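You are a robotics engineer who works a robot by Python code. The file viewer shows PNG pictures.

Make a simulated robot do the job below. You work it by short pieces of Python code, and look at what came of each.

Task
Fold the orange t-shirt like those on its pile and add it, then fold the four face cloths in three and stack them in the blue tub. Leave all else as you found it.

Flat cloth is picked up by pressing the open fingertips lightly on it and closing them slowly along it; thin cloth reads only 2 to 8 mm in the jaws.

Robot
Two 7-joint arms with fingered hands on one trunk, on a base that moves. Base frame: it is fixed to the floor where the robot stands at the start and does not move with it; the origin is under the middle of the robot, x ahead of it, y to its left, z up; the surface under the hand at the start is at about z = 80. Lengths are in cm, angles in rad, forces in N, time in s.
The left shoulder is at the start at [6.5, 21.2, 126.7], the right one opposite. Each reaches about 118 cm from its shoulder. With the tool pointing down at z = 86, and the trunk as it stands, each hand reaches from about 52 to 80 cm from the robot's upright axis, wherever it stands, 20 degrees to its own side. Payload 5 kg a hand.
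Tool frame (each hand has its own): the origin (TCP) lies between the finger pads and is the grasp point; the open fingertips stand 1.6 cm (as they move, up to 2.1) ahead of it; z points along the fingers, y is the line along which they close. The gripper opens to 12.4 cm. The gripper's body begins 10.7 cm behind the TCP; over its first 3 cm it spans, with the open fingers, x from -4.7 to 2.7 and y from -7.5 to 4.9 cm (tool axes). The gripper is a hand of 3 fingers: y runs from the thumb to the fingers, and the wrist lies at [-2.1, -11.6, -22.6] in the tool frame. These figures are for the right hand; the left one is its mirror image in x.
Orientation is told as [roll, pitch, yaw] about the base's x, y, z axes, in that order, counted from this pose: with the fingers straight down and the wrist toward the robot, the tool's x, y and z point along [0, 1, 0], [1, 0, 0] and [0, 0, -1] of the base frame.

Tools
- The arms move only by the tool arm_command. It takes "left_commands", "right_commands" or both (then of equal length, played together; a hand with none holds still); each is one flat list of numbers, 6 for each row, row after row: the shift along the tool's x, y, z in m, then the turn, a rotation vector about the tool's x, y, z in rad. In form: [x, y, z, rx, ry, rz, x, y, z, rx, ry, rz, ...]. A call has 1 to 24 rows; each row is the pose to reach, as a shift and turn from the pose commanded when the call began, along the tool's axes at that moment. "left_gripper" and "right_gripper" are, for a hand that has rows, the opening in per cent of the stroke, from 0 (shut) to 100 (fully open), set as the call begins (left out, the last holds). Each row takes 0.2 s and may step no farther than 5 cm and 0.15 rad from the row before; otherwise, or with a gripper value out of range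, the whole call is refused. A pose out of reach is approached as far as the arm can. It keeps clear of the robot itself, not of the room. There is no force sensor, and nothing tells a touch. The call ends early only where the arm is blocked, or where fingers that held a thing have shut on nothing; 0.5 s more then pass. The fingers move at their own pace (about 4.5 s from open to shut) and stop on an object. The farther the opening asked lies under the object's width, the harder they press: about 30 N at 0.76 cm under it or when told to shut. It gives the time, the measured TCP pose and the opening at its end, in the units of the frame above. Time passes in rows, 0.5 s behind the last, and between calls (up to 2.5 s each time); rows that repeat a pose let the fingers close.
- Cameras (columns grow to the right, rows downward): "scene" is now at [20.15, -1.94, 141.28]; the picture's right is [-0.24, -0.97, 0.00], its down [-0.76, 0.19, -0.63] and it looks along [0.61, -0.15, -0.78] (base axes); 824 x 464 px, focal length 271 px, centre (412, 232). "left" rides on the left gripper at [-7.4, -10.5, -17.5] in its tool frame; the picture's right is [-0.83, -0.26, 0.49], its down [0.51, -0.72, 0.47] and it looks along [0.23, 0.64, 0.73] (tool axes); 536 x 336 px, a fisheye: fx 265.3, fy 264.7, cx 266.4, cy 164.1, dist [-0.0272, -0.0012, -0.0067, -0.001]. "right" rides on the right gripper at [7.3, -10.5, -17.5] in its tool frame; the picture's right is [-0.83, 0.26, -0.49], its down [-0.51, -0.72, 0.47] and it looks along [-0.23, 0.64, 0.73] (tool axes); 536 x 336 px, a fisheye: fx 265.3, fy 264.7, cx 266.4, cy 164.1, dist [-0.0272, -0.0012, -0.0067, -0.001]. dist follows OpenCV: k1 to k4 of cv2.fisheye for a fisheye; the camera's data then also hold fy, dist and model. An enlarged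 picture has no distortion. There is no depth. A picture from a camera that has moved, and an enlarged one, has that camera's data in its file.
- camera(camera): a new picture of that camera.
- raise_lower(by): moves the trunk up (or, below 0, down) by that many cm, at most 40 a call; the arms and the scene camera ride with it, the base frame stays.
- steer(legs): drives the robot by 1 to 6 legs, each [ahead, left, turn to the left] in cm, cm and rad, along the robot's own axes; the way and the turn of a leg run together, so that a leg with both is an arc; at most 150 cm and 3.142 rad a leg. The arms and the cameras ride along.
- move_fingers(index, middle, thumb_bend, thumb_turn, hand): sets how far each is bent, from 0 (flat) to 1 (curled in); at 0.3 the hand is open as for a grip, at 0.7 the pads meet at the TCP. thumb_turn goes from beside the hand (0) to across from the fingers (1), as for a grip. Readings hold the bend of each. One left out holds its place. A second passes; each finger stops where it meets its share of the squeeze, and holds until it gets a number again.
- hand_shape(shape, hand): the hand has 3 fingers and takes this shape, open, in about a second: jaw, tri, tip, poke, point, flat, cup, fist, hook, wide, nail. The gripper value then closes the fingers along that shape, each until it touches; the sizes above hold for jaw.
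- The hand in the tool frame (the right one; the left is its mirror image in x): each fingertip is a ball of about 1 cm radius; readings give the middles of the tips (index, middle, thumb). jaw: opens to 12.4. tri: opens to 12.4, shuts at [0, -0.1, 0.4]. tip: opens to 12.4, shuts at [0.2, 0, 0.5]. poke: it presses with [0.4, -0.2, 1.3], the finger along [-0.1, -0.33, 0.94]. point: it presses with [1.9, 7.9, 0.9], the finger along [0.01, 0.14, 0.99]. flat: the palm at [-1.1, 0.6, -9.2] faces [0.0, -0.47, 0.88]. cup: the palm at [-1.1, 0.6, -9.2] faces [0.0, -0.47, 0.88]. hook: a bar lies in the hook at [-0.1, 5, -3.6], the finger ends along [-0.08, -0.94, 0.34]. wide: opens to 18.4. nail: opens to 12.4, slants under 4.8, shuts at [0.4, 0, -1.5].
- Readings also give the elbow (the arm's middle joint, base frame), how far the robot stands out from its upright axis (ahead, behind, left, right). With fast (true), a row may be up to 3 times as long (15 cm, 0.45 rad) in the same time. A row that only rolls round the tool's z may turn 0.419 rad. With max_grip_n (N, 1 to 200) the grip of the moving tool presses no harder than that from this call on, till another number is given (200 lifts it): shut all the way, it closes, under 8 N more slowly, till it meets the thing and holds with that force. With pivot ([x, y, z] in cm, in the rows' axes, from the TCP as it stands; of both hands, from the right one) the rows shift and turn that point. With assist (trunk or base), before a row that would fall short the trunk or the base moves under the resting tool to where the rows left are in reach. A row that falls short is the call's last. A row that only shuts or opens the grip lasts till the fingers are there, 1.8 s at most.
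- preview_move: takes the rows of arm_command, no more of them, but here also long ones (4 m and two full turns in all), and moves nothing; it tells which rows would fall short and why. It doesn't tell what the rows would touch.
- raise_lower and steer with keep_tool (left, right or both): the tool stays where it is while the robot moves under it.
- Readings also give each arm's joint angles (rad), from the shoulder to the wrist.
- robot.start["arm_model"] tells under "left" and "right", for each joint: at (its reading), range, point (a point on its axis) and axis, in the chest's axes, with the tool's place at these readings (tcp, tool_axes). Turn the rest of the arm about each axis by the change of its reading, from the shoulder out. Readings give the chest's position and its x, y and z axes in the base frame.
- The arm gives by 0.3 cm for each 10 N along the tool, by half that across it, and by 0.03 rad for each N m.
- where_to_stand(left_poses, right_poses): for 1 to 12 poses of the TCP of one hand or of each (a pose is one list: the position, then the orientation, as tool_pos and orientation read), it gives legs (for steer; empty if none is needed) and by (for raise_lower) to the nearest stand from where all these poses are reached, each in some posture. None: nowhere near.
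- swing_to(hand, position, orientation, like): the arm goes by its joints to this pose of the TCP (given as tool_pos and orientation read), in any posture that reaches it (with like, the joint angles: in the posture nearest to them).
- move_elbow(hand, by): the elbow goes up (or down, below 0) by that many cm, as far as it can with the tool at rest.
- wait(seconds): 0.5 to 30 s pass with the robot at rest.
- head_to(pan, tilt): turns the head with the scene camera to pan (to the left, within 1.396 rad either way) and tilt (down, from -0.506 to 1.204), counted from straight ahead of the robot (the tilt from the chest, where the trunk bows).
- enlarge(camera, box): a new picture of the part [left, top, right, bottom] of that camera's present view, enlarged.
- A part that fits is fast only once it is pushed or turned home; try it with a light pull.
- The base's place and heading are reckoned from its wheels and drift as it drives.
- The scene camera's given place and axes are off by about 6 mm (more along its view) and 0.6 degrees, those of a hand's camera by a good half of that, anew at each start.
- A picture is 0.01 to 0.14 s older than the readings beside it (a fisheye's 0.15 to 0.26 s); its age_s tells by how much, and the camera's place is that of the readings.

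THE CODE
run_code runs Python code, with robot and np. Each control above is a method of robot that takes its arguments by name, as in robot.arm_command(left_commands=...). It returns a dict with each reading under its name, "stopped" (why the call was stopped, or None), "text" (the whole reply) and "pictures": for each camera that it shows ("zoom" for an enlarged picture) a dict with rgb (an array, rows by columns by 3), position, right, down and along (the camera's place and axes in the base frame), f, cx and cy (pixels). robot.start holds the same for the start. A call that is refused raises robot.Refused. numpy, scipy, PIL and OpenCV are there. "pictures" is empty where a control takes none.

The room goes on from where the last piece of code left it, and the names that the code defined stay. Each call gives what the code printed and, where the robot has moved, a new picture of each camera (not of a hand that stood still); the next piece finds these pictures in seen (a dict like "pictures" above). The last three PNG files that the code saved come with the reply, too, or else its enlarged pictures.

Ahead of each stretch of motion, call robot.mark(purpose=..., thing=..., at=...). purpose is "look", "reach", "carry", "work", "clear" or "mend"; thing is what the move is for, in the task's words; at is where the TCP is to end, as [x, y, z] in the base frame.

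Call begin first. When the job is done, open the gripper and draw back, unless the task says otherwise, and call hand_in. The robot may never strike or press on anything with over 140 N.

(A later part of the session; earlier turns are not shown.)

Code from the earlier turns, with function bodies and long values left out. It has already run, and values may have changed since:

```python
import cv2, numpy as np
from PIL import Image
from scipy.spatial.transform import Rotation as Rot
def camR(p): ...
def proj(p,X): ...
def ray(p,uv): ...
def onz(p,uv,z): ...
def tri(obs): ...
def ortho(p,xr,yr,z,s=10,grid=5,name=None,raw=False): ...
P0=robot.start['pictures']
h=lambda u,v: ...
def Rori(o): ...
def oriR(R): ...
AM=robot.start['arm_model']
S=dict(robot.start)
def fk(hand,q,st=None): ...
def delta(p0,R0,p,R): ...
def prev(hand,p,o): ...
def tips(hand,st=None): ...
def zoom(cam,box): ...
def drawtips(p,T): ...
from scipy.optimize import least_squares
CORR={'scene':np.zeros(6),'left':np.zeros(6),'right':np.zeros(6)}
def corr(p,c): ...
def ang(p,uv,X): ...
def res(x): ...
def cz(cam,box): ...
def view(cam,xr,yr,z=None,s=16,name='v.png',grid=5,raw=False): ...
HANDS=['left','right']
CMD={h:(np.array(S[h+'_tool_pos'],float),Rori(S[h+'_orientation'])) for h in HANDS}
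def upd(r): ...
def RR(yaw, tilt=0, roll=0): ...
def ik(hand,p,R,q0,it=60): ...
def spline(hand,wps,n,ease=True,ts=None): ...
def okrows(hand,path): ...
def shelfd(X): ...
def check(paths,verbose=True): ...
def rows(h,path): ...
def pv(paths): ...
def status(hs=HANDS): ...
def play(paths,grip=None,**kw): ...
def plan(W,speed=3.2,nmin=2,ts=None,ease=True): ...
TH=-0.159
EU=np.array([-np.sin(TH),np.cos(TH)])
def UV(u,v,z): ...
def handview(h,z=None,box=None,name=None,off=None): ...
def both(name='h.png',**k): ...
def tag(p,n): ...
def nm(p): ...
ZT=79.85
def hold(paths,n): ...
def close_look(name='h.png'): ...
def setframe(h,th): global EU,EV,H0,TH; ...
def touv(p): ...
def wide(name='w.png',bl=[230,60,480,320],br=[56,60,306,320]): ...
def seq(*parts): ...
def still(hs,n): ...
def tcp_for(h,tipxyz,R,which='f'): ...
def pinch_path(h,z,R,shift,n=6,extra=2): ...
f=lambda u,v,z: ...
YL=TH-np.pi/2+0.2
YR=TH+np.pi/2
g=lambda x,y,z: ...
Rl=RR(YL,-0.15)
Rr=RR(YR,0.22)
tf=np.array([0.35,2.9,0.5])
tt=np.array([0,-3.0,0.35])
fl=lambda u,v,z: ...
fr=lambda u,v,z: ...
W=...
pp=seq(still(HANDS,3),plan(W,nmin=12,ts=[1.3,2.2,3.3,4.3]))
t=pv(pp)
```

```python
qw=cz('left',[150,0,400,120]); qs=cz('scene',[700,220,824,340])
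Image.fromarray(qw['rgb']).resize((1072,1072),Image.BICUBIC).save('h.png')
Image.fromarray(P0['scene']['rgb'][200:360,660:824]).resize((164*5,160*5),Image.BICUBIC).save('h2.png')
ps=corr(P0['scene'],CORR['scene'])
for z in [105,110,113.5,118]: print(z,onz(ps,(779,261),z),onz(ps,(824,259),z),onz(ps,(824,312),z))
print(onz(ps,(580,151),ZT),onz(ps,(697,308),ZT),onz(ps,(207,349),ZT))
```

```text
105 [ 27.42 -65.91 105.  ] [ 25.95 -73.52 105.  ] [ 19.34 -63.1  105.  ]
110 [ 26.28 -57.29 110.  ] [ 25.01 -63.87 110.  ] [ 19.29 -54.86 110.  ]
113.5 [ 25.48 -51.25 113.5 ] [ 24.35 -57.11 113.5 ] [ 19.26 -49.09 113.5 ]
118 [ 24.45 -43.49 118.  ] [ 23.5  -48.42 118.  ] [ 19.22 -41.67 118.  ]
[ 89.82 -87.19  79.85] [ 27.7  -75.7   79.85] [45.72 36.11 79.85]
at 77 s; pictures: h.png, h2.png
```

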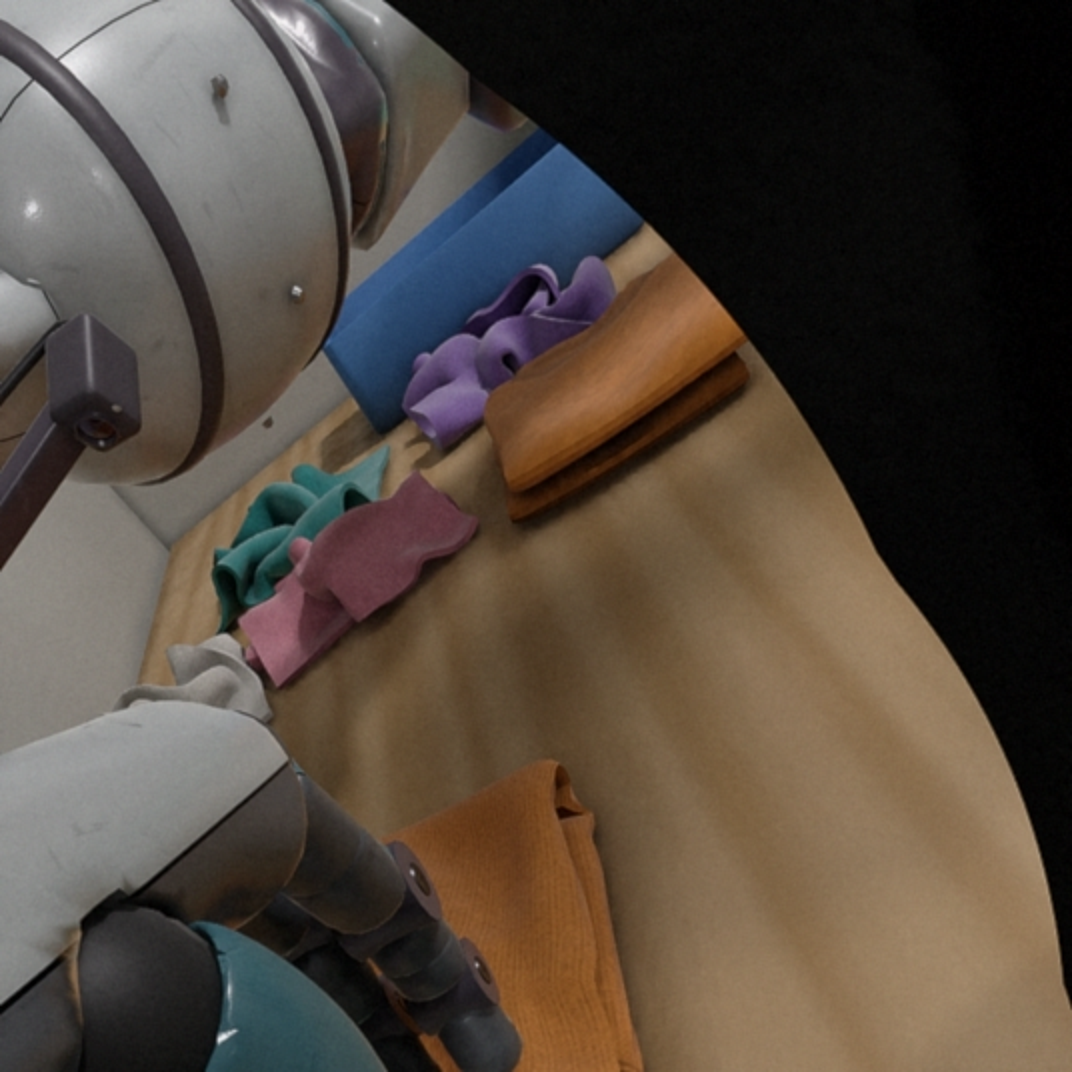

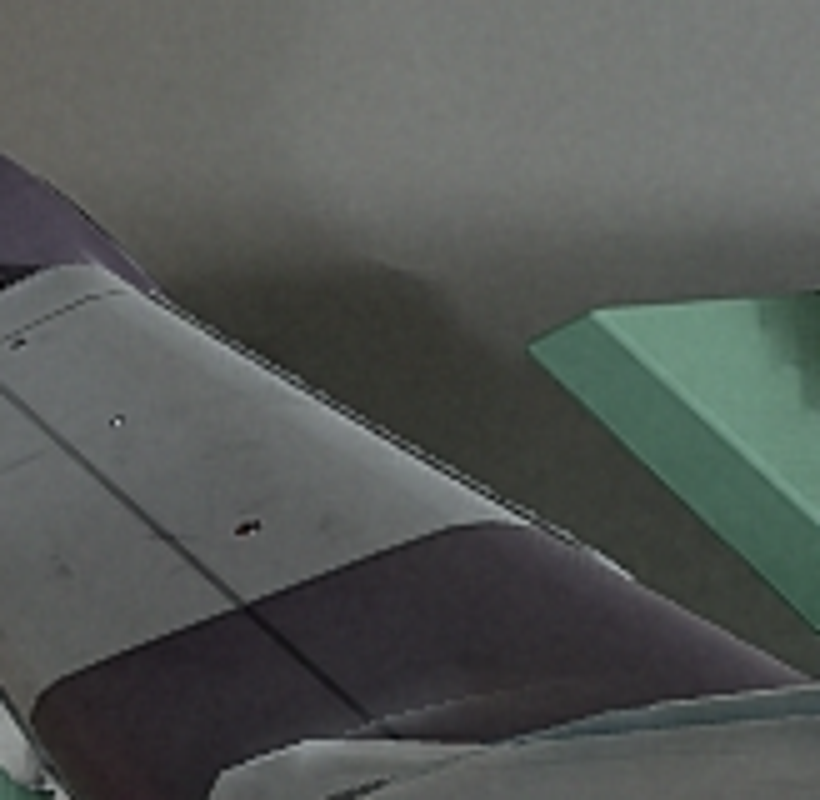

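```python
E1=np.array([0.986,-0.165,0]);E2=np.array([0.165,0.986,0])
def shelf2(X):
    d=X-np.array([25.8,-51,0]); return np.linalg.norm([max(0,d@E1),max(0,d@E2),max(0,110.5-X[2],X[2]-125)])
def wall2(X): return (X-np.array([27.7,-76,0]))@E2
def wall1(X): return -(X-np.array([106.7,26.6,0]))@E1
def check(paths,verbose=True,q0=None):
    out={};Q={}
    for h,path in paths.items():
        q=np.array(q0[h] if q0 else S[h+'_joint angles']); W=[];me=0;ez=999;sd=999;s2=999;wd=999;lim=np.array(AM[h]['range']);mg=np.full(7,9.)
        for p,R in path:
            q,e=ik(h,p,R,q); me=max(me,e); pp,Rr,P,A=fk(h,q); ez=min(ez,P[3][2]); mg=np.minimum(mg,np.minimum(q-lim[:,0],lim[:,1]-q))
            ball=P[5]+(P[3]-P[5])*0.3
            sd=min(sd,shelfd(P[5])-6,shelfd(ball)-8,shelfd(P[6])-5); W.append((P[3],P[5],ball,P[6],p+R@np.array([7.4*(1 if h=='right' else -1),-10.5,-17.5]),p+R@np.array([0,0,-10])))
            s2=min([s2,shelf2(ball)-8]+[shelf2(P[1]+(P[3]-P[1])*a)-6.5 for a in (.4,.6,.8,1)]+[shelf2(P[3]+(P[5]-P[3])*a)-5.5 for a in (.3,1)])
            wd=min([wd]+[f(X)-r_ for f in(wall1,wall2) for X,r_ in((P[3],6.5),(P[5],6),(ball,8),(p+R@np.array([0,3,-8]),4))])
        out[h]=W;Q[h]=q
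        if verbose: print(h,'ikerr %.3f elbow z>%.1f shelfL %.1f shelfR %.1f wall %.1f'%(me,ez,sd,s2,wd),'margin j%d %.2f'%(mg.argmin()+1,mg.min()),'q',q,'elbow',P[3],'wrist',P[5])
    if len(out)==2 and verbose:
        rad=[6.5,5.5,8,5,3,4]
        print('arm gap',min(np.linalg.norm(a[i]-b[j])-rad[i]-rad[j] for a,b in zip(out['left'],out['right']) for i in range(6) for j in range(6)).round(1))
    return Q
setframe([75.7,8.2],-0.36)
YL=TH-np.pi/2+0.25; YR=TH+np.pi/2-0.05
PT=-0.245; PU=np.array([-np.sin(PT),np.cos(PT)]);PV=np.array([np.cos(PT),np.sin(PT)]); PE=np.array([47.7,-31.2])
def PL(s,v,h): return np.r_[PE+s*PU+v*PV,83.7+h]
YL2=PT-np.pi/2+0.3; YR2=PT+np.pi/2-0.35
W={'left':[(UV(1.5,-5.2,83),RR(YL,-0.16)),(UV(0,-7,95),RR(YL,0.1)),(PL(15,-4.5,21),RR(YL2,0.25)),(PL(-1,-5.2,20.5),RR(YL2,0.3)),(PL(8,-5.2,13),RR(YL2,0.3)),(PL(18,-5.2,2.5),RR(YL2,0.3))],
   'right':[(UV(1.5,4.8,83),RR(YR,0.22)),(UV(0,3,95),RR(YR,0.2)),(PL(15,5.5,21),RR(YR2,0.2)),(PL(-1,4.8,20.5),RR(YR2,0.2)),(PL(8,4.8,13),RR(YR2,0.1)),(PL(18,4.8,2.5),RR(YR2,0))]}
for k in range(2,7):
    pp=plan({h:w[:k] for h,w in W.items()},nmin=4*k,ts=list(range(1,k+1))); print(k); check(pp)
print(pv(pp))
```

```text
2
left ikerr 0.000 elbow z>98.1 shelfL 2.3 shelfR 72.4 wall 23.9 margin j6 0.40 q [ 1.22  0.58 -0.61  1.67  1.55 -1.58 -0.91] elbow [37.82 45.72 99.74] wrist [ 72.78  24.12 116.28]
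right ikerr 0.000 elbow z>99.4 shelfL 9.1 shelfR 12.5 wall 15.6 margin j2 0.52 q [ 1.42  0.45 -0.96  1.58  1.27 -1.04 -0.31] elbow [ 44.65 -39.46 104.  ] wrist [ 74.16  -8.22 114.8 ]
arm gap 1.5
3
left ikerr 0.000 elbow z>94.5 shelfL 2.1 shelfR 51.4 wall 23.9 margin j4 0.26 q [ 1.18  0.32 -0.78  2.25  1.16 -1.44 -0.07] elbow [39.93 33.63 94.5 ] wrist [ 48.18   1.33 123.68]
right ikerr 0.001 elbow z>99.4 shelfL 8.1 shelfR -6.5 wall 3.3 margin j4 0.22 q [ 1.17  1.21 -0.68  2.29  1.46 -0.97 -0.04] elbow [ 21.48 -65.   114.32] wrist [ 49.57 -32.28 124.5 ]
arm gap 1.6
4
left ikerr 0.001 elbow z>93.4 shelfL 2.1 shelfR 36.4 wall 23.9 margin j4 0.26 q [ 1.2   0.05 -0.98  2.14  0.9  -1.39  0.05] elbow [41.14 20.39 93.42] wrist [ 43.57 -13.09 122.32]
right ikerr 0.001 elbow z>99.4 shelfL 7.4 shelfR -6.5 wall -2.9 margin j4 0.21 q [ 0.99  1.7  -0.69  2.24  2.06 -0.65 -0.66] elbow [  6.83 -68.84 131.49] wrist [ 45.01 -47.64 124.  ]
arm gap 1.5
5
left ikerr 0.001 elbow z>90.3 shelfL 2.0 shelfR 36.4 wall 23.9 margin j4 0.26 q [ 1.07  0.27 -0.94  2.2   0.97 -1.27 -0.11] elbow [36.19 31.27 90.29] wrist [ 45.74  -4.36 114.82]
right ikerr 0.001 elbow z>99.4 shelfL 7.3 shelfR -6.5 wall -2.9 margin j4 0.21 q [ 0.98  1.34 -0.67  2.27  1.48 -0.87 -0.2 ] elbow [ 15.75 -67.2  117.04] wrist [ 48.34 -37.2  117.99]
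arm gap 1.5
6
left ikerr 0.001 elbow z>89.3 shelfL 2.1 shelfR 36.4 wall 23.9 margin j4 0.26 q [ 0.91  0.51 -0.89  2.16  1.1  -1.09 -0.39] elbow [28.45 42.11 89.42] wrist [ 48.17   5.34 104.32]
right ikerr 0.001 elbow z>99.4 shelfL 7.4 shelfR -6.5 wall -2.9 margin j4 0.21 q [ 1.02  1.   -0.84  2.18  1.1  -1.06 -0.02] elbow [ 24.13 -59.86 104.5 ] wrist [ 52.   -25.68 108.75]
arm gap 1.5
every row is in reach
at 77 s; pictures: scene
```

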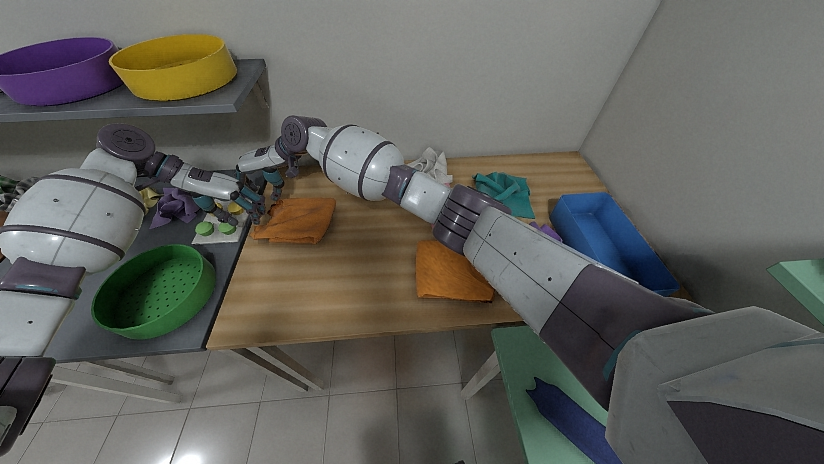

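```python
def nullscan(hand,p,R,q0,step=0.12,n=25):
    q,e=ik(hand,p,R,q0); out=[q]; lim=np.array(AM[hand]['range'])
    for sg in(1,-1):
        qq=q.copy(); prevn=None; lst=[]
        for i in range(n):
            pp,Rr,P,A=fk(hand,qq); J=np.vstack([np.cross(A,pp-P).T/30,A.T]); nv=np.linalg.svd(J)[2][-1]
            if prevn is None: nv=nv*sg
            elif nv@prevn<0: nv=-nv
            prevn=nv; q2=qq+nv*step
            if ((q2<lim[:,0]+.03)|(q2>lim[:,1]-.03)).any(): break
            qq,e=ik(hand,p,R,q2); lst.append(qq)
        out=out+lst if sg==1 else lst[::-1]+out
    return out
def shifted(dy,dx=0,dz=0):
    S['chest position']=list(np.array(CH0)+[dx,dy,dz])
CH0=list(S['chest position'])
for dy in [0,12,20]:
    shifted(dy); print('--- base +y',dy)
    for nme,(p,R) in [('hang',W['right'][3]),('tub',(np.array([48,-61,86.]),RR(-0.165))),('tubhi',(np.array([58,-63,112.]),RR(-0.165,0.4)))]:
        qs=nullscan('right',p,R,S['right_joint angles']); print(nme,[tuple(fk('right',q)[2][3].round().astype(int)) for q in qs[::4]])
    q0={h:ik(h,*W[h][0],S[h+'_joint angles'])[0] for h in HANDS}
    keep=dict(CMD)
    for h in HANDS: CMD[h]=W[h][0]
    check(plan({h:w[1:] for h,w in W.items()},nmin=24,ts=[1,2,3,4,5]),q0=q0)
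    CMD.update(keep)
shifted(0)
```

```text
--- base +y 0
hang [(np.int64(34), np.int64(-60), np.int64(128)), (np.int64(34), np.int64(-61), np.int64(127)), (np.int64(34), np.int64(-60), np.int64(128)), (np.int64(34), np.int64(-60), np.int64(128)), (np.int64(34), np.int64(-60), np.int64(128)), (np.int64(34), np.int64(-60), np.int64(128)), (np.int64(34), np.int64(-60), np.int64(128))]
tub [(np.int64(20), np.int64(-67), np.int64(126)), (np.int64(16), np.int64(-68), np.int64(121)), (np.int64(19), np.int64(-67), np.int64(125)), (np.int64(19), np.int64(-67), np.int64(125)), (np.int64(19), np.int64(-67), np.int64(125)), (np.int64(19), np.int64(-67), np.int64(125)), (np.int64(19), np.int64(-67), np.int64(125)), (np.int64(19), np.int64(-67), np.int64(125))]
tubhi [(np.int64(16), np.int64(-68), np.int64(130)), (np.int64(16), np.int64(-68), np.int64(130)), (np.int64(16), np.int64(-68), np.int64(130)), (np.int64(16), np.int64(-68), np.int64(130)), (np.int64(16), np.int64(-68), np.int64(130)), (np.int64(16), np.int64(-68), np.int64(130)), (np.int64(17), np.int64(-68), np.int64(123)), (np.int64(16), np.int64(-68), np.int64(130)), (np.int64(16), np.int64(-68), np.int64(133))]
left ikerr 0.001 elbow z>89.6 shelfL 2.8 shelfR 36.4 wall 24.7 margin j4 0.26 q [ 0.92  0.52 -0.9   2.16  1.1  -1.08 -0.39] elbow [28.7  42.35 89.71] wrist [ 48.17   5.34 104.32]
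right ikerr 0.001 elbow z>99.8 shelfL 19.7 shelfR -6.5 wall -2.9 margin j4 0.21 q [ 1.03  1.   -0.85  2.18  1.1  -1.05 -0.01] elbow [ 24.24 -59.99 104.82] wrist [ 52.   -25.68 108.75]
arm gap 1.5
--- base +y 12
hang [(np.int64(6), np.int64(-54), np.int64(145)), (np.int64(4), np.int64(-55), np.int64(139)), (np.int64(3), np.int64(-56), np.int64(134)), (np.int64(2), np.int64(-57), np.int64(130)), (np.int64(2), np.int64(-57), np.int64(127)), (np.int64(2), np.int64(-57), np.int64(124)), (np.int64(2), np.int64(-56), np.int64(121))]
tub [(np.int64(43), np.int64(-19), np.int64(98)), (np.int64(36), np.int64(-21), np.int64(90)), (np.int64(27), np.int64(-24), np.int64(86)), (np.int64(17), np.int64(-29), np.int64(84)), (np.int64(7), np.int64(-36), np.int64(87)), (np.int64(-1), np.int64(-43), np.int64(93)), (np.int64(-6), np.int64(-49), np.int64(102)), (np.int64(-7), np.int64(-53), np.int64(112)), (np.int64(-6), np.int64(-55), np.int64(120))]
tubhi [(np.int64(52), np.int64(-21), np.int64(116)), (np.int64(47), np.int64(-24), np.int64(106)), (np.int64(41), np.int64(-29), np.int64(99)), (np.int64(32), np.int64(-34), np.int64(95)), (np.int64(22), np.int64(-40), np.int64(93)), (np.int64(12), np.int64(-46), np.int64(96)), (np.int64(4), np.int64(-51), np.int64(103)), (np.int64(-1), np.int64(-54), np.int64(110)), (np.int64(-4), np.int64(-55), np.int64(117)), (np.int64(-5), np.int64(-56), np.int64(123))]
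left ikerr 0.001 elbow z>88.4 shelfL 2.8 shelfR 36.4 wall 24.7 margin j2 0.24 q [ 1.01  0.29 -1.04  2.03  0.94 -1.08 -0.26] elbow [33.43 43.96 88.39] wrist [ 48.17   5.34 104.32]
right ikerr 0.001 elbow z>100.4 shelfL 19.7 shelfR -6.5 wall 9.0 margin j4 0.33 q [ 0.92  1.23 -0.75  2.11  1.36 -0.91 -0.29] elbow [ 17.52 -53.35 111.69] wrist [ 52.   -25.68 108.75]
arm gap 1.5
--- base +y 20
hang [(np.int64(5), np.int64(-46), np.int64(142)), (np.int64(3), np.int64(-48), np.int64(137)), (np.int64(1), np.int64(-48), np.int64(132)), (np.int64(1), np.int64(-49), np.int64(129)), (np.int64(1), np.int64(-49), np.int64(126)), (np.int64(1), np.int64(-49), np.int64(122)), (np.int64(1), np.int64(-48), np.int64(118))]
tub [(np.int64(-3), np.int64(-48), np.int64(125)), (np.int64(-4), np.int64(-47), np.int64(119)), (np.int64(-5), np.int64(-45), np.int64(111)), (np.int64(-5), np.int64(-44), np.int64(108)), (np.int64(-1), np.int64(-40), np.int64(99)), (np.int64(5), np.int64(-34), np.int64(92)), (np.int64(14), np.int64(-29), np.int64(88)), (np.int64(23), np.int64(-24), np.int64(88)), (np.int64(32), np.int64(-21), np.int64(91))]
tubhi [(np.int64(-1), np.int64(-47), np.int64(115)), (np.int64(-3), np.int64(-48), np.int64(121)), (np.int64(-4), np.int64(-48), np.int64(126)), (np.int64(-3), np.int64(-48), np.int64(130)), (np.int64(-3), np.int64(-47), np.int64(135)), (np.int64(10), np.int64(-49), np.int64(126)), (np.int64(5), np.int64(-44), np.int64(105)), (np.int64(13), np.int64(-40), np.int64(99)), (np.int64(22), np.int64(-35), np.int64(97)), (np.int64(32), np.int64(-30), np.int64(98)), (np.int64(40), np.int64(-26), np.int64(103)), (np.int64(46), np.int64(-22), np.int64(110))]
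left ikerr 0.001 elbow z>88.6 shelfL 2.8 shelfR 36.4 wall 24.7 margin j2 0.10 q [ 1.05  0.14 -1.1   1.9   0.86 -1.07 -0.21] elbow [35.57 44.8  88.62] wrist [ 48.17   5.34 104.32]
right ikerr 0.001 elbow z>101.3 shelfL 19.7 shelfR -6.5 wall 16.9 margin j5 0.28 q [ 0.87  1.36 -0.72  2.03  1.58 -0.83 -0.51] elbow [ 14.2  -47.4  116.68] wrist [ 52.   -25.68 108.75]
arm gap 1.5
at 77 s; pictures: none, as the robot has not moved
```

```python
def swivel_elbow(hand,p,R,phi):
    sg=1 if hand=='left' else -1
    Sh=fk(hand,S[hand+'_joint angles'])[2][1]; Wr=p+R@np.array([2.15*sg,-11.55,-22.6])
    d=Wr-Sh;D=np.linalg.norm(d);n=d/D;a=48.0;b=44.3
    x=(a*a-b*b+D*D)/(2*D); r=np.sqrt(max(a*a-x*x,0)); dn=np.array([0,0,-1.]);dn=dn-n*(dn@n);dn/=np.linalg.norm(dn); o=np.cross(n,dn)*sg
    return Sh+n*x+r*(np.cos(phi)*dn+np.sin(phi)*o)
def ike(hand,p,R,E,q0):
    lim=np.array(AM[hand]['range'])
    def f(q):
        pp,Rr,P,A=fk(hand,q); return np.r_[(p-pp),30*Rot.from_matrix(R@Rr.T).as_rotvec(),0.05*(P[3]-E)]
    s=least_squares(f,np.clip(q0,lim[:,0]+.03,lim[:,1]-.03),bounds=(lim[:,0]+.02,lim[:,1]-.02),max_nfev=40)
    return s.x,np.linalg.norm(s.fun[:6]),fk(hand,s.x)[2][3]
for dy in [0,15]:
    shifted(dy); print('--- base +y',dy)
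    for nme,(p,R) in [('grip',W['right'][0]),('hang',W['right'][3]),('end',W['right'][5])]:
        for phi in [0,0.3,0.6,0.9]:
            q,e,E=ike('right',p,R,swivel_elbow('right',p,R,phi),np.array([1,.6,-.6,2,1,-1.4,0.])); print(nme,phi,'err %.2f'%e,E,q)
    keep=dict(CMD)
    for phi in [0,0.3]:
        p,R=W['right'][0]; q0={'right':ike('right',p,R,swivel_elbow('right',p,R,phi),np.array([1,.6,-.6,2,1,-1.4,0.]))[0]}
        CMD['right']=W['right'][0]
        check(plan({'right':W['right'][1:]},nmin=24,ts=[1,2,3,4,5]),q0=q0)
    CMD.update(keep)
shifted(0)
```

```text
--- base +y 0
grip 0 err 0.00 [ 34.95 -15.69  88.38] [ 1.   -0.1  -0.16  1.4   0.69 -1.43 -0.87]
grip 0.3 err 0.00 [ 36.83 -23.43  89.52] [ 1.05  0.08 -0.39  1.4   0.88 -1.29 -0.73]
grip 0.6 err 0.00 [ 39.3  -30.34  92.84] [ 1.14  0.24 -0.65  1.4   1.06 -1.12 -0.61]
grip 0.9 err 0.00 [ 42.14 -35.79  98.03] [ 1.28  0.37 -0.92  1.4   1.24 -0.94 -0.51]
hang 0 err 0.04 [ 21.2  -43.5   86.84] [ 0.71  0.45  0.46  2.24  1.35 -1.99 -0.48]
hang 0.3 err 0.00 [ 20.33 -44.84  87.31] [ 0.69  0.49  0.45  2.24  1.37 -1.95 -0.47]
hang 0.6 err 0.00 [ 14.5  -53.8   92.47] [ 0.57  0.72  0.37  2.24  1.5  -1.67 -0.44]
hang 0.9 err 0.00 [  9.96 -61.2  100.54] [ 0.43  0.97  0.32  2.24  1.61 -1.4  -0.43]
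end 0 err 0.00 [ 18.31 -22.29  80.17] [ 0.61  0.02  0.1   2.18  0.6  -1.94 -0.73]
end 0.3 err 0.00 [ 17.79 -33.82  81.79] [ 0.6   0.27 -0.06  2.18  0.79 -1.76 -0.51]
end 0.6 err 0.00 [ 18.58 -44.45  86.52] [ 0.64  0.53 -0.23  2.18  0.92 -1.55 -0.33]
end 0.9 err 0.00 [ 20.62 -53.22  93.92] [ 0.75  0.77 -0.45  2.18  1.03 -1.33 -0.18]
right ikerr 0.001 elbow z>82.0 shelfL 19.7 shelfR 4.9 wall 18.2 margin j6 0.02 q [ 0.6   0.29 -0.07  2.18  0.8  -1.75 -0.5 ] elbow [ 17.8  -34.47  81.98] wrist [ 52.   -25.68 108.75]
right ikerr 0.001 elbow z>83.4 shelfL 19.7 shelfR 3.8 wall 18.2 margin j6 0.13 q [ 0.61  0.38 -0.12  2.18  0.85 -1.68 -0.44] elbow [ 17.96 -38.31  83.36] wrist [ 52.   -25.68 108.75]
--- base +y 15
grip 0 err 0.00 [34.47 -6.79 87.65] [ 0.98  0.01  0.02  1.45  0.78 -1.58 -1.01]
grip 0.3 err 0.00 [ 34.68 -14.99  88.82] [ 1.    0.2  -0.21  1.45  0.99 -1.42 -0.88]
grip 0.6 err 0.00 [ 35.68 -22.48  92.23] [ 1.06  0.38 -0.46  1.45  1.19 -1.23 -0.78]
grip 0.9 err 0.00 [ 37.38 -28.58  97.57] [ 1.18  0.54 -0.75  1.45  1.38 -1.04 -0.71]
hang 0 err 0.04 [ 17.81 -36.11  90.96] [ 0.66  0.63  0.63  1.98  1.49 -1.99 -0.71]
hang 0.3 err 0.00 [ 17.79 -36.14  90.98] [ 0.66  0.63  0.63  1.98  1.49 -1.99 -0.71]
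hang 0.6 err 0.00 [ 11.79 -41.97  95.24] [ 0.5   0.81  0.58  1.98  1.62 -1.76 -0.7 ]
hang 0.9 err 0.00 [  6.19 -47.63 102.64] [ 0.29  1.01  0.57  1.98  1.77 -1.51 -0.73]
end 0 err 0.02 [ 18.67 -15.78  81.26] [ 0.62  0.18  0.34  2.09  0.81 -1.99 -0.86]
end 0.3 err 0.00 [ 16.34 -22.49  82.65] [ 0.57  0.33  0.25  2.09  0.94 -1.86 -0.75]
end 0.6 err 0.00 [ 13.85 -32.51  87.28] [ 0.53  0.58  0.1   2.09  1.1  -1.63 -0.61]
end 0.9 err 0.00 [ 12.99 -41.14  94.53] [ 0.52  0.83 -0.06  2.09  1.23 -1.38 -0.5 ]
right ikerr 0.001 elbow z>84.3 shelfL 19.7 shelfR 5.0 wall 18.2 margin j6 0.02 q [ 0.55  0.44  0.18  2.09  1.02 -1.76 -0.68] elbow [ 15.05 -27.03  84.34] wrist [ 52.   -25.69 108.75]
right ikerr 0.001 elbow z>84.6 shelfL 19.7 shelfR 4.8 wall 18.2 margin j6 0.04 q [ 0.55  0.45  0.17  2.09  1.03 -1.75 -0.67] elbow [ 14.91 -27.58  84.59] wrist [ 52.   -25.69 108.75]
at 77 s; pictures: none, as the robot has not moved
```

```python
keep=dict(CMD)
for dy,dz in [(0,0),(10,0),(18,0),(18,5)]:
    shifted(dy,0,dz); print('--- base +y',dy,dz)
    for phi in [0.45,0.6,0.75]:
        p,R=W['right'][0]; q,e,E=ike('right',p,R,swivel_elbow('right',p,R,phi),np.array([1,.6,-.6,2,1,-1.4,0.])); print(phi,E,end=' ')
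        CMD['right']=W['right'][0]
        check(plan({'right':W['right'][1:]},nmin=24,ts=[1,2,3,4,5]),q0={'right':q})
CMD.update(keep); shifted(0)
```

```text
--- base +y 0 0
0.45 [ 38.   -27.03  90.92] right ikerr 0.001 elbow z>86.7 shelfL 19.7 shelfR 2.2 wall 12.9 margin j4 0.21 q [ 0.64  0.54 -0.24  2.18  0.93 -1.55 -0.33] elbow [ 18.64 -44.81  86.74] wrist [ 52.   -25.68 108.75]
0.6 [ 39.3  -30.34  92.84] right ikerr 0.001 elbow z>91.5 shelfL 19.7 shelfR -3.1 wall 6.0 margin j4 0.21 q [ 0.71  0.7  -0.38  2.18  1.   -1.39 -0.22] elbow [ 19.91 -50.91  91.52] wrist [ 52.   -25.68 108.75]
0.75 [ 40.69 -33.28  95.23] right ikerr 0.001 elbow z>95.4 shelfL 19.7 shelfR -6.5 wall -0.8 margin j4 0.21 q [ 0.82  0.86 -0.57  2.18  1.06 -1.23 -0.12] elbow [ 21.8  -56.15  97.67] wrist [ 52.   -25.68 108.75]
--- base +y 10 0
0.45 [ 35.97 -21.77  90.29] right ikerr 0.001 elbow z>87.6 shelfL 19.7 shelfR 2.4 wall 18.2 margin j6 0.25 q [ 0.55  0.59 -0.02  2.13  1.06 -1.57 -0.5 ] elbow [ 14.95 -37.7   87.63] wrist [ 52.   -25.68 108.75]
0.6 [ 36.82 -25.33  92.26] right ikerr 0.001 elbow z>92.4 shelfL 19.7 shelfR -1.4 wall 15.7 margin j4 0.31 q [ 0.57  0.77 -0.15  2.13  1.15 -1.4  -0.41] elbow [ 14.96 -44.04  92.8 ] wrist [ 52.   -25.68 108.75]
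0.75 [ 37.82 -28.52  94.71] right ikerr 0.001 elbow z>94.9 shelfL 19.7 shelfR -5.5 wall 10.5 margin j4 0.31 q [ 0.65  0.96 -0.33  2.13  1.23 -1.2  -0.33] elbow [ 15.89 -49.76  99.83] wrist [ 52.   -25.68 108.76]
--- base +y 18 0
0.45 [ 34.61 -17.05  90.33] right ikerr 0.001 elbow z>88.4 shelfL 19.7 shelfR 3.3 wall 18.2 margin j6 0.18 q [ 0.51  0.62  0.14  2.05  1.15 -1.61 -0.64] elbow [ 13.05 -31.26  88.37] wrist [ 52.   -25.69 108.75]
0.6 [ 35.05 -20.67  92.3 ] right ikerr 0.001 elbow z>92.4 shelfL 19.7 shelfR 1.4 wall 18.2 margin j6 0.35 q [ 0.49  0.79  0.03  2.05  1.25 -1.44 -0.57] elbow [ 12.07 -37.29  93.46] wrist [ 52.   -25.68 108.75]
0.75 [ 35.68 -23.95  94.75] right ikerr 0.001 elbow z>94.9 shelfL 19.7 shelfR -3.3 wall 18.2 margin j4 0.41 q [ 0.51  1.   -0.13  2.05  1.35 -1.22 -0.51] elbow [ 12.06 -43.15 100.82] wrist [ 52.   -25.68 108.75]
--- base +y 18 5
0.45 [ 33.53 -16.44  94.3 ] right ikerr 0.001 elbow z>92.9 shelfL 19.7 shelfR 2.5 wall 18.2 margin j6 0.28 q [ 0.45  0.62  0.1   2.    1.12 -1.52 -0.7 ] elbow [ 10.96 -31.09  92.95] wrist [ 52.   -25.68 108.75]
0.6 [ 34.06 -19.91  96.13] right ikerr 0.001 elbow z>96.3 shelfL 19.7 shelfR 0.1 wall 18.2 margin j4 0.42 q [ 0.44  0.79 -0.02  2.    1.22 -1.34 -0.63] elbow [ 10.55 -37.15  98.1 ] wrist [ 52.   -25.68 108.75]
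0.75 [ 34.81 -23.06  98.41] right ikerr 0.001 elbow z>98.6 shelfL 19.7 shelfR -5.8 wall 18.2 margin j4 0.42 q [ 0.48  1.   -0.19  2.    1.32 -1.13 -0.56] elbow [ 11.32 -42.89 105.28] wrist [ 52.   -25.68 108.75]
at 77 s; pictures: none, as the robot has not moved
```

```python
def metrics(h,path,q):
    ez=999;s2=999;me=0;lim=np.array(AM[h]['range']);mg=9
    for p,R in path:
        q,e=ik(h,p,R,q); me=max(me,e); pp,Rr,P,A=fk(h,q); ez=min(ez,P[3][2]); mg=min(mg,np.minimum(q-lim[:,0],lim[:,1]-q).min()); ball=P[5]+(P[3]-P[5])*0.3
        s2=min([s2,shelf2(ball)-8]+[shelf2(P[1]+(P[3]-P[1])*a)-6.5 for a in (.4,.6,.8,1)]+[shelf2(P[3]+(P[5]-P[3])*a)-5.5 for a in (.3,1)])
    return ez,s2,mg,me
keep=dict(CMD); out=[]
for dy in [0,15]:
    shifted(dy)
    for phi in [0.45,0.6]:
        p,R=W['right'][0]; q,e,E=ike('right',p,R,swivel_elbow('right',p,R,phi),np.array([1,.6,-.6,2,1,-1.4,0.]))
        CMD['right']=W['right'][0]
        for yo in [0,0.25]:
            for tl in [0.0,0.25]:
                y2=PT+np.pi/2+yo
                w=[W['right'][1],(PL(15,5.5,21),RR(y2,tl)),(PL(-1,4.8,20.5),RR(y2,tl)),(PL(8,4.8,13),RR(y2,tl/2)),(PL(18,4.8,2.5),RR(y2-yo,0))]
                print(dy,phi,E,yo,tl,np.array(metrics('right',plan({'right':w},nmin=20,ts=[1,2,3,4,5])['right'],q)))
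CMD.update(keep); shifted(0)
```

```text
0 0.45 [ 38.   -27.03  90.92] 0 0.0 [87.96  0.66  0.14  0.  ]
0 0.45 [ 38.   -27.03  90.92] 0 0.25 [88.15  1.85  0.25  0.  ]
0 0.45 [ 38.   -27.03  90.92] 0.25 0.0 [87.97  0.2   0.07  0.  ]
0 0.45 [ 38.   -27.03  90.92] 0.25 0.25 [87.91  1.76  0.13  0.  ]
0 0.6 [ 39.3  -30.34  92.84] 0 0.0 [92.62 -4.61  0.35  0.  ]
0 0.6 [ 39.3  -30.34  92.84] 0 0.25 [92.51 -2.69  0.36  0.  ]
0 0.6 [ 39.3  -30.34  92.84] 0.25 0.0 [92.67 -5.    0.28  0.  ]
0 0.6 [ 39.3  -30.34  92.84] 0.25 0.25 [92.24 -2.18  0.32  0.  ]
15 0.45 [ 35.08 -18.87  90.26] 0 0.0 [89.44  1.98  0.03  0.  ]
15 0.45 [ 35.08 -18.87  90.26] 0 0.25 [89.53  3.4   0.07  0.  ]
15 0.45 [ 35.08 -18.87  90.26] 0.25 0.0 [90.39  0.21  0.02  0.  ]
15 0.45 [ 35.08 -18.87  90.26] 0.25 0.25 [90.39  0.89  0.02  0.  ]
15 0.6 [ 35.68 -22.48  92.23] 0 0.0 [92.38 -2.09  0.22  0.  ]
15 0.6 [ 35.68 -22.48  92.23] 0 0.25 [92.38 -1.15  0.24  0.  ]
15 0.6 [ 35.68 -22.48  92.23] 0.25 0.0 [92.38 -2.21  0.13  0.  ]
15 0.6 [ 35.68 -22.48  92.23] 0.25 0.25 [92.38 -1.63  0.11  0.  ]
at 77 s; pictures: none, as the robot has not moved
```

```python
keep=dict(CMD)
y2=PT+np.pi/2-0.1
wr=[W['right'][1],(PL(15,5.5,21),RR(y2,0.25)),(PL(-1,4.8,20.5),RR(y2,0.25)),(PL(8,4.8,13),RR(y2,0.12)),(PL(18,4.8,2.5),RR(y2,0))]
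for dx,dy in [(0,24),(0,30),(6,20),(6,26)]:
    shifted(dy,dx)
    for phi in [0.45,0.6,0.75]:
        p,R=W['right'][0]; q,e,E=ike('right',p,R,swivel_elbow('right',p,R,phi),np.array([1,.6,-.6,2,1,-1.4,0.]))
        CMD['right']=W['right'][0]
        print(dx,dy,phi,E,np.array(metrics('right',plan({'right':wr},nmin=20,ts=[1,2,3,4,5])['right'],q)))
    p,R=W['left'][0]; q=ik('left',p,R,S['left_joint angles'])[0]; CMD['left']=W['left'][0]
    print('   left',np.array(metrics('left',plan({'left':W['left'][1:]},nmin=20,ts=[1,2,3,4,5])['left'],q)))
    p,R=W['right'][0]; print('   natural right elbow',fk('right',ik('right',p,R,S['right_joint angles'])[0])[2][3])
CMD.update(keep); shifted(0)
```

```text
0 24 0.45 [ 33.85 -13.28  90.68] [90.26  5.96  0.03  0.  ]
0 24 0.6 [ 33.97 -16.87  92.62] [92.76  3.71  0.17  0.  ]
0 24 0.75 [ 34.31 -20.14  95.03] [95.19  1.02  0.33  0.  ]
   left [89.   36.36  0.02  0.  ]
   natural right elbow [ 35.73 -25.81 101.62]
0 30 0.45 [33.36 -9.37 91.31] [91.44  6.22  0.03  0.  ]
0 30 0.6 [ 33.18 -12.85  93.2 ] [93.34  5.45  0.11  0.  ]
0 30 0.75 [ 33.23 -16.04  95.55] [95.71  4.27  0.25  0.  ]
   left [98.13 36.38  0.02  0.  ]
   natural right elbow [ 34.22 -21.96 102.49]
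6 20 0.45 [ 35.49 -17.06  87.66] [87.79  6.05  0.02  0.  ]
6 20 0.6 [ 35.89 -21.13  89.84] [89.98  3.57  0.15  0.  ]
6 20 0.75 [ 36.53 -24.84  92.55] [92.71  0.19  0.29  0.  ]
   left [87.54 36.36  0.08  0.  ]
   natural right elbow [ 39.02 -31.88 101.08]
6 26 0.45 [ 34.65 -13.03  88.04] [88.16  6.13  0.02  0.  ]
6 26 0.6 [ 34.66 -17.06  90.18] [90.32  5.61  0.07  0.  ]
6 26 0.75 [ 34.94 -20.75  92.86] [93.01  3.92  0.2   0.  ]
   left [93.44 36.36  0.03  0.  ]
   natural right elbow [ 36.96 -28.36 102.17]
at 77 s; pictures: none, as the robot has not moved
```

```python
YL=TH-np.pi/2+0.25; YR=TH+np.pi/2-0.05
W={'left':[(UV(10,-6,88),RR(YL,0.05)),(UV(1.5,-5.2,86),RR(YL,-0.16))],'right':[(UV(10,5,88),RR(YR,0.28)),(UV(1.5,4.8,86),RR(YR,0.22))]}
pp=plan(W,nmin=8,ts=[1,2]); check(pp)
robot.mark(purpose='reach',thing='orange t-shirt',at=list(pp['left'][-1][0]))
r=play(pp,grip={'left':27,'right':27})
pileA,qpA=view('scene',(38,68),(-38,-5),z=83.5,s=25,raw=True)
r=robot.steer(legs=[[2,22,0]],keep_tool='both'); upd(r); print(r['text']); status()
```

```text
left ikerr 0.001 elbow z>99.6 shelfL 1.7 shelfR 72.6 wall 23.9 margin j6 0.38 q [ 1.25  0.54 -0.77  1.58  1.32 -1.58 -0.94] elbow [39.15 43.79 99.64] wrist [ 74.34  18.99 110.11]
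right ikerr 0.001 elbow z>100.6 shelfL 7.2 shelfR 13.9 wall 15.4 margin j2 0.50 q [ 1.35  0.41 -0.99  1.44  1.28 -0.93 -0.45] elbow [ 43.48 -37.28 100.65] wrist [ 76.2   -7.81 105.49]
arm gap 1.5
time_s: 84.2
left_tool_pos: [71.26, 11.67, 85.99]
left_orientation: [0.002, 0.16, -1.675]
left_opening: 3.28
left_shape: jaw
left_bend: [0.59, 0.59, 0.59, 1.0]
left_fingertips: [[-0.77, 2.72, 0.49], [1.66, 2.59, 0.53], [0.02, -2.73, 0.35]]
left_joint angles: [1.316, 0.234, -0.92, 1.51, 1.161, -1.525, -0.71]
left_elbow: [46.2, 51.6, 98.51]
right_tool_pos: [80.63, 8.07, 85.98]
right_orientation: [-0.003, -0.22, 1.162]
right_opening: 3.39
right_shape: jaw
right_bend: [0.59, 0.6, 0.6, 1.0]
right_fingertips: [[0.85, 2.52, 0.51], [-1.65, 2.62, 0.42], [0.03, -2.71, 0.44]]
right_joint angles: [1.234, 0.723, -0.841, 1.531, 1.548, -0.984, -0.731]
right_elbow: [37.3, -28.79, 102.29]
trunk travel left (down, up): [-45.9, 10.4]
robot x, y, heading: [1.88, 21.83, -0.002]
stands out: [84.0, 26.0, 39.0, 60.0]
chest position: [6.57, 21.94, 127.54]
chest axes: [[0.9084, 0.0031, -0.4182], [-0.0034, 1.0, -0.0001], [0.4182, 0.0015, 0.9084]]
head pan, tilt: [-0.246, 0.894]
left pos [71.26, 11.67, 85.99] lag [-0.1   0.23 -0.01] rot [ 0.   0.1 -0.6] open 3.28 elbow [46.2, 51.6, 98.51] q [ 1.32  0.23 -0.92  1.51  1.16 -1.52 -0.71]
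   tips [[-0.77, 2.72, 0.49], [1.66, 2.59, 0.53], [0.02, -2.73, 0.35]] z [85.07 85.06 86.08] bend [0.59, 0.59, 0.59, 1.0]
right pos [80.63, 8.07, 85.98] lag [-0.09  0.16 -0.02] rot [-0.  -0.3 -0.1] open 3.39 elbow [37.3, -28.79, 102.29] q [ 1.23  0.72 -0.84  1.53  1.55 -0.98 -0.73]
   tips [[0.85, 2.52, 0.51], [-1.65, 2.62, 0.42], [0.03, -2.71, 0.44]] z [86.03 86.15 84.96] bend [0.59, 0.6, 0.6, 1.0]
at 84 s; pictures: scene, right, left, 212_zoom.png
```

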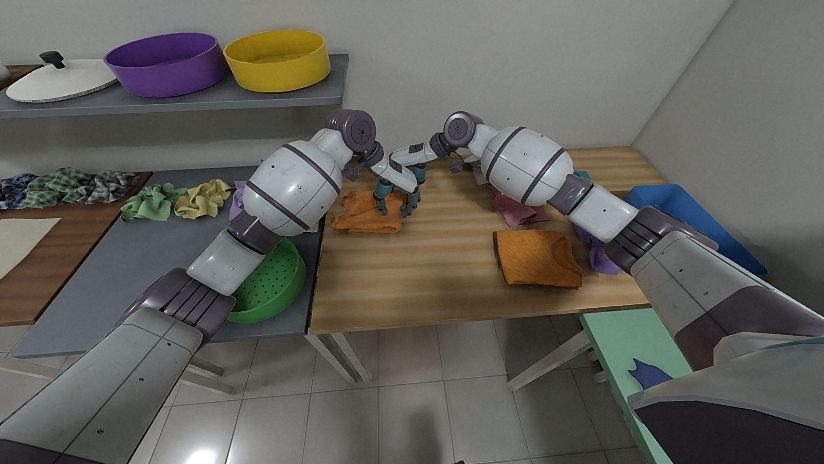

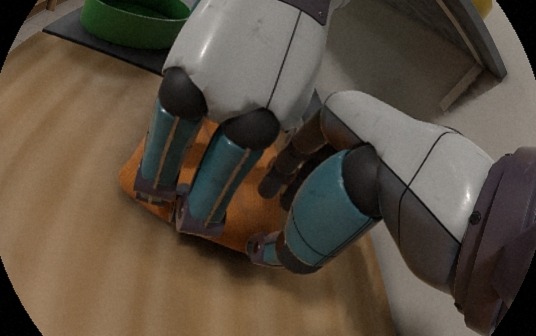

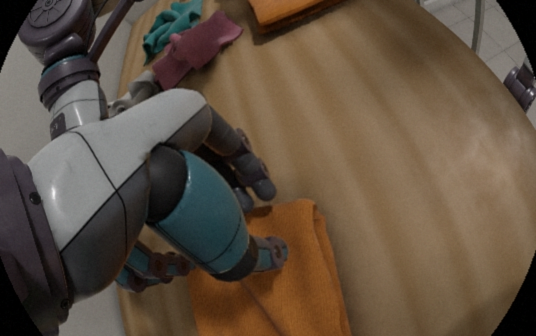

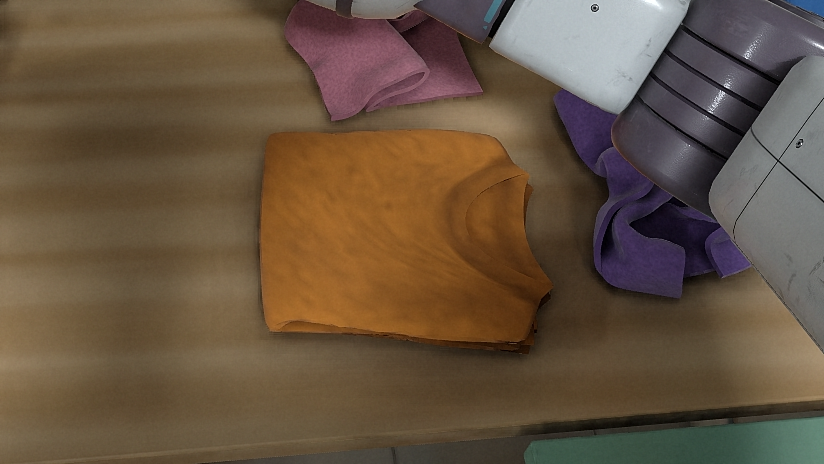

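```python
def sync(hs=HANDS):
    for h in hs: CMD[h]=(np.array(S[h+'_tool_pos'],float),Rori(S[h+'_orientation']))
r=robot.move_elbow(hand='right',by=-8); upd(r); print(r['stopped'],S['right_elbow'],S['right_joint angles'],S['right_tool_pos'])
sync(); CH0=list(S['chest position'])
both(z=81)
im,qpB=view('scene',(38,68),(-38,-5),z=83.5,s=25,name='v2.png')
view('scene',(40,94),(-8,40),z=80,s=15,grid=2,name='v1.png');
```

```text
None [35.5, -21.21, 93.69] [1.04, 0.511, -0.431, 1.529, 1.293, -1.264, -0.78] [80.64, 8.06, 85.91]
at 85 s; pictures: scene, h.png, v2.png, v1.png
```

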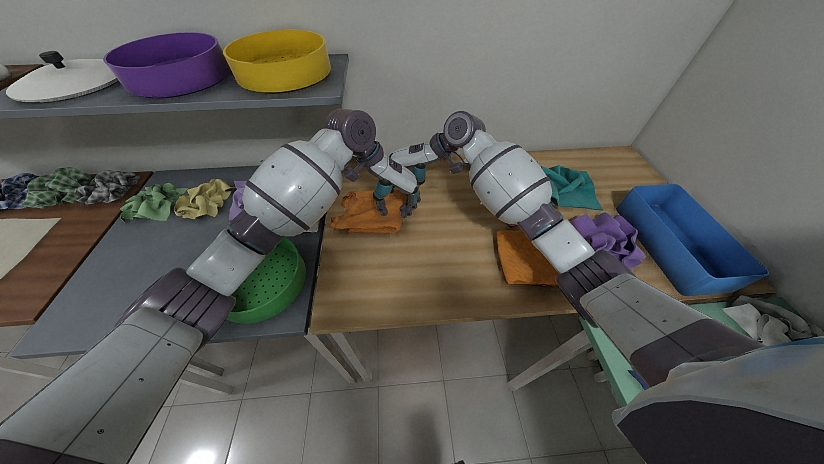

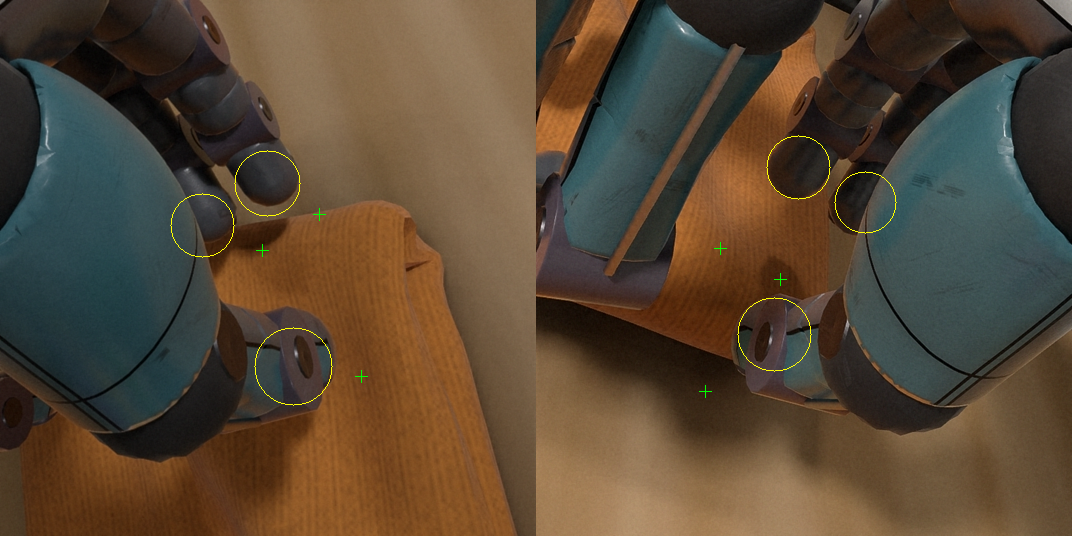

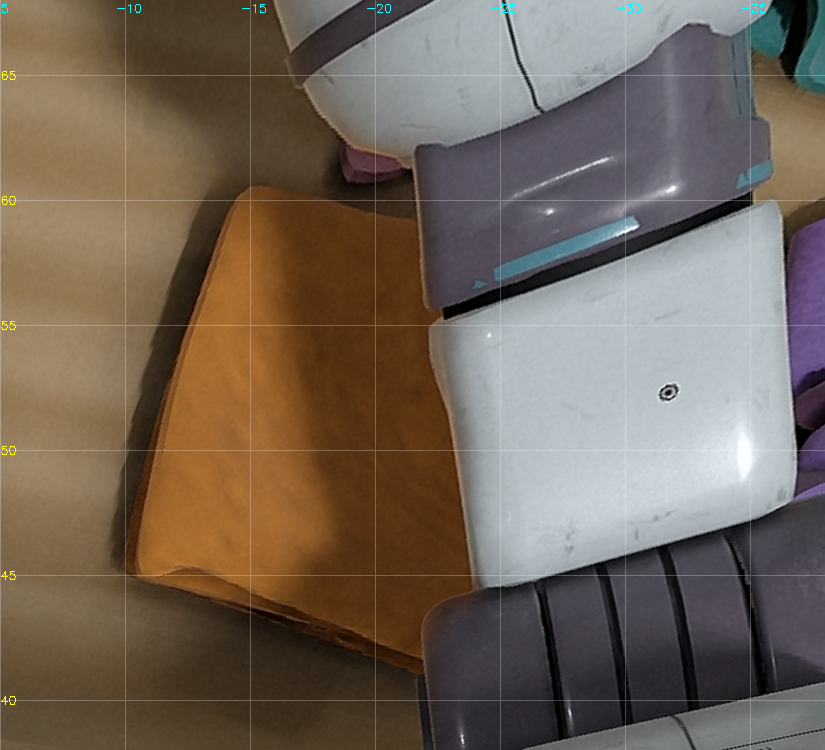

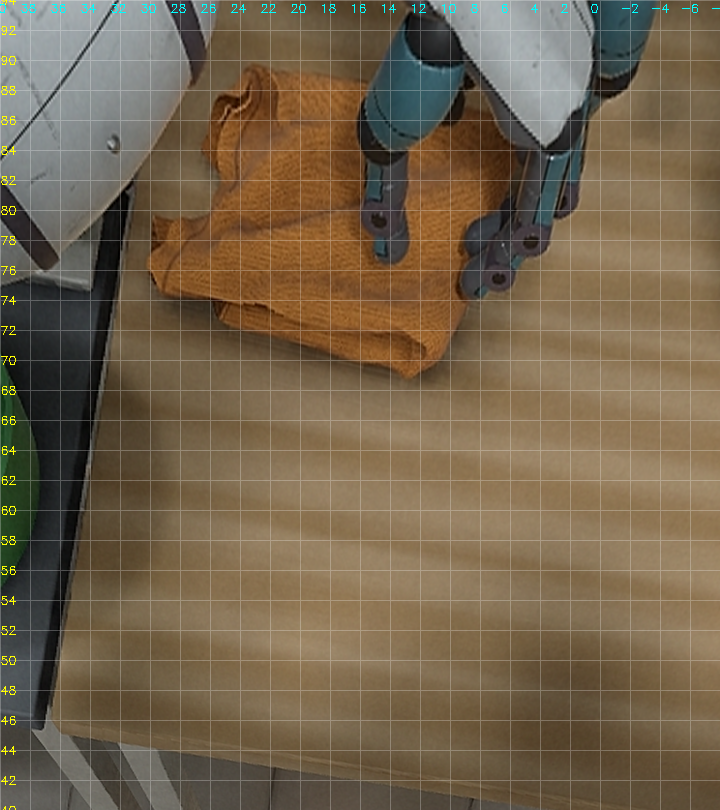

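```python
W={'left':[(UV(1.2,-5.2,82.1),RR(YL,-0.16))],'right':[(UV(1.6,4.9,82.4),RR(YR,0.22))]}
pp=plan(W,nmin=5)
robot.mark(purpose='reach',thing='orange t-shirt',at=list(pp['left'][-1][0]))
r=play(pp); status(); close_look()
Image.fromarray(cz('scene',[360,180,440,245])['rgb']).save('h2.png')
```

```text
left pos [71.3, 11.06, 82.36] lag [ 0.04 -0.09  0.26] rot [-0.1  0.4  0.2] open 3.28 elbow [45.4, 51.0, 97.21] q [ 1.28  0.22 -0.94  1.47  1.14 -1.48 -0.75]
   tips [[-0.77, 2.72, 0.49], [1.65, 2.46, 0.29], [-0.03, -2.83, 0.26]] z [81.44 81.69 82.55] bend [0.59, 0.61, 0.59, 1.0]
right pos [80.83, 7.97, 82.65] lag [-0.02 -0.    0.25] rot [-0.  -0.3 -0.1] open 3.39 elbow [35.0, -20.71, 93.01] q [ 1.02  0.5  -0.44  1.49  1.29 -1.23 -0.83]
   tips [[0.85, 2.52, 0.51], [-1.65, 2.62, 0.42], [0.03, -2.71, 0.44]] z [82.7  82.82 81.63] bend [0.59, 0.6, 0.6, 1.0]
at 87 s; pictures: scene, right, left, h.png, h2.png
```

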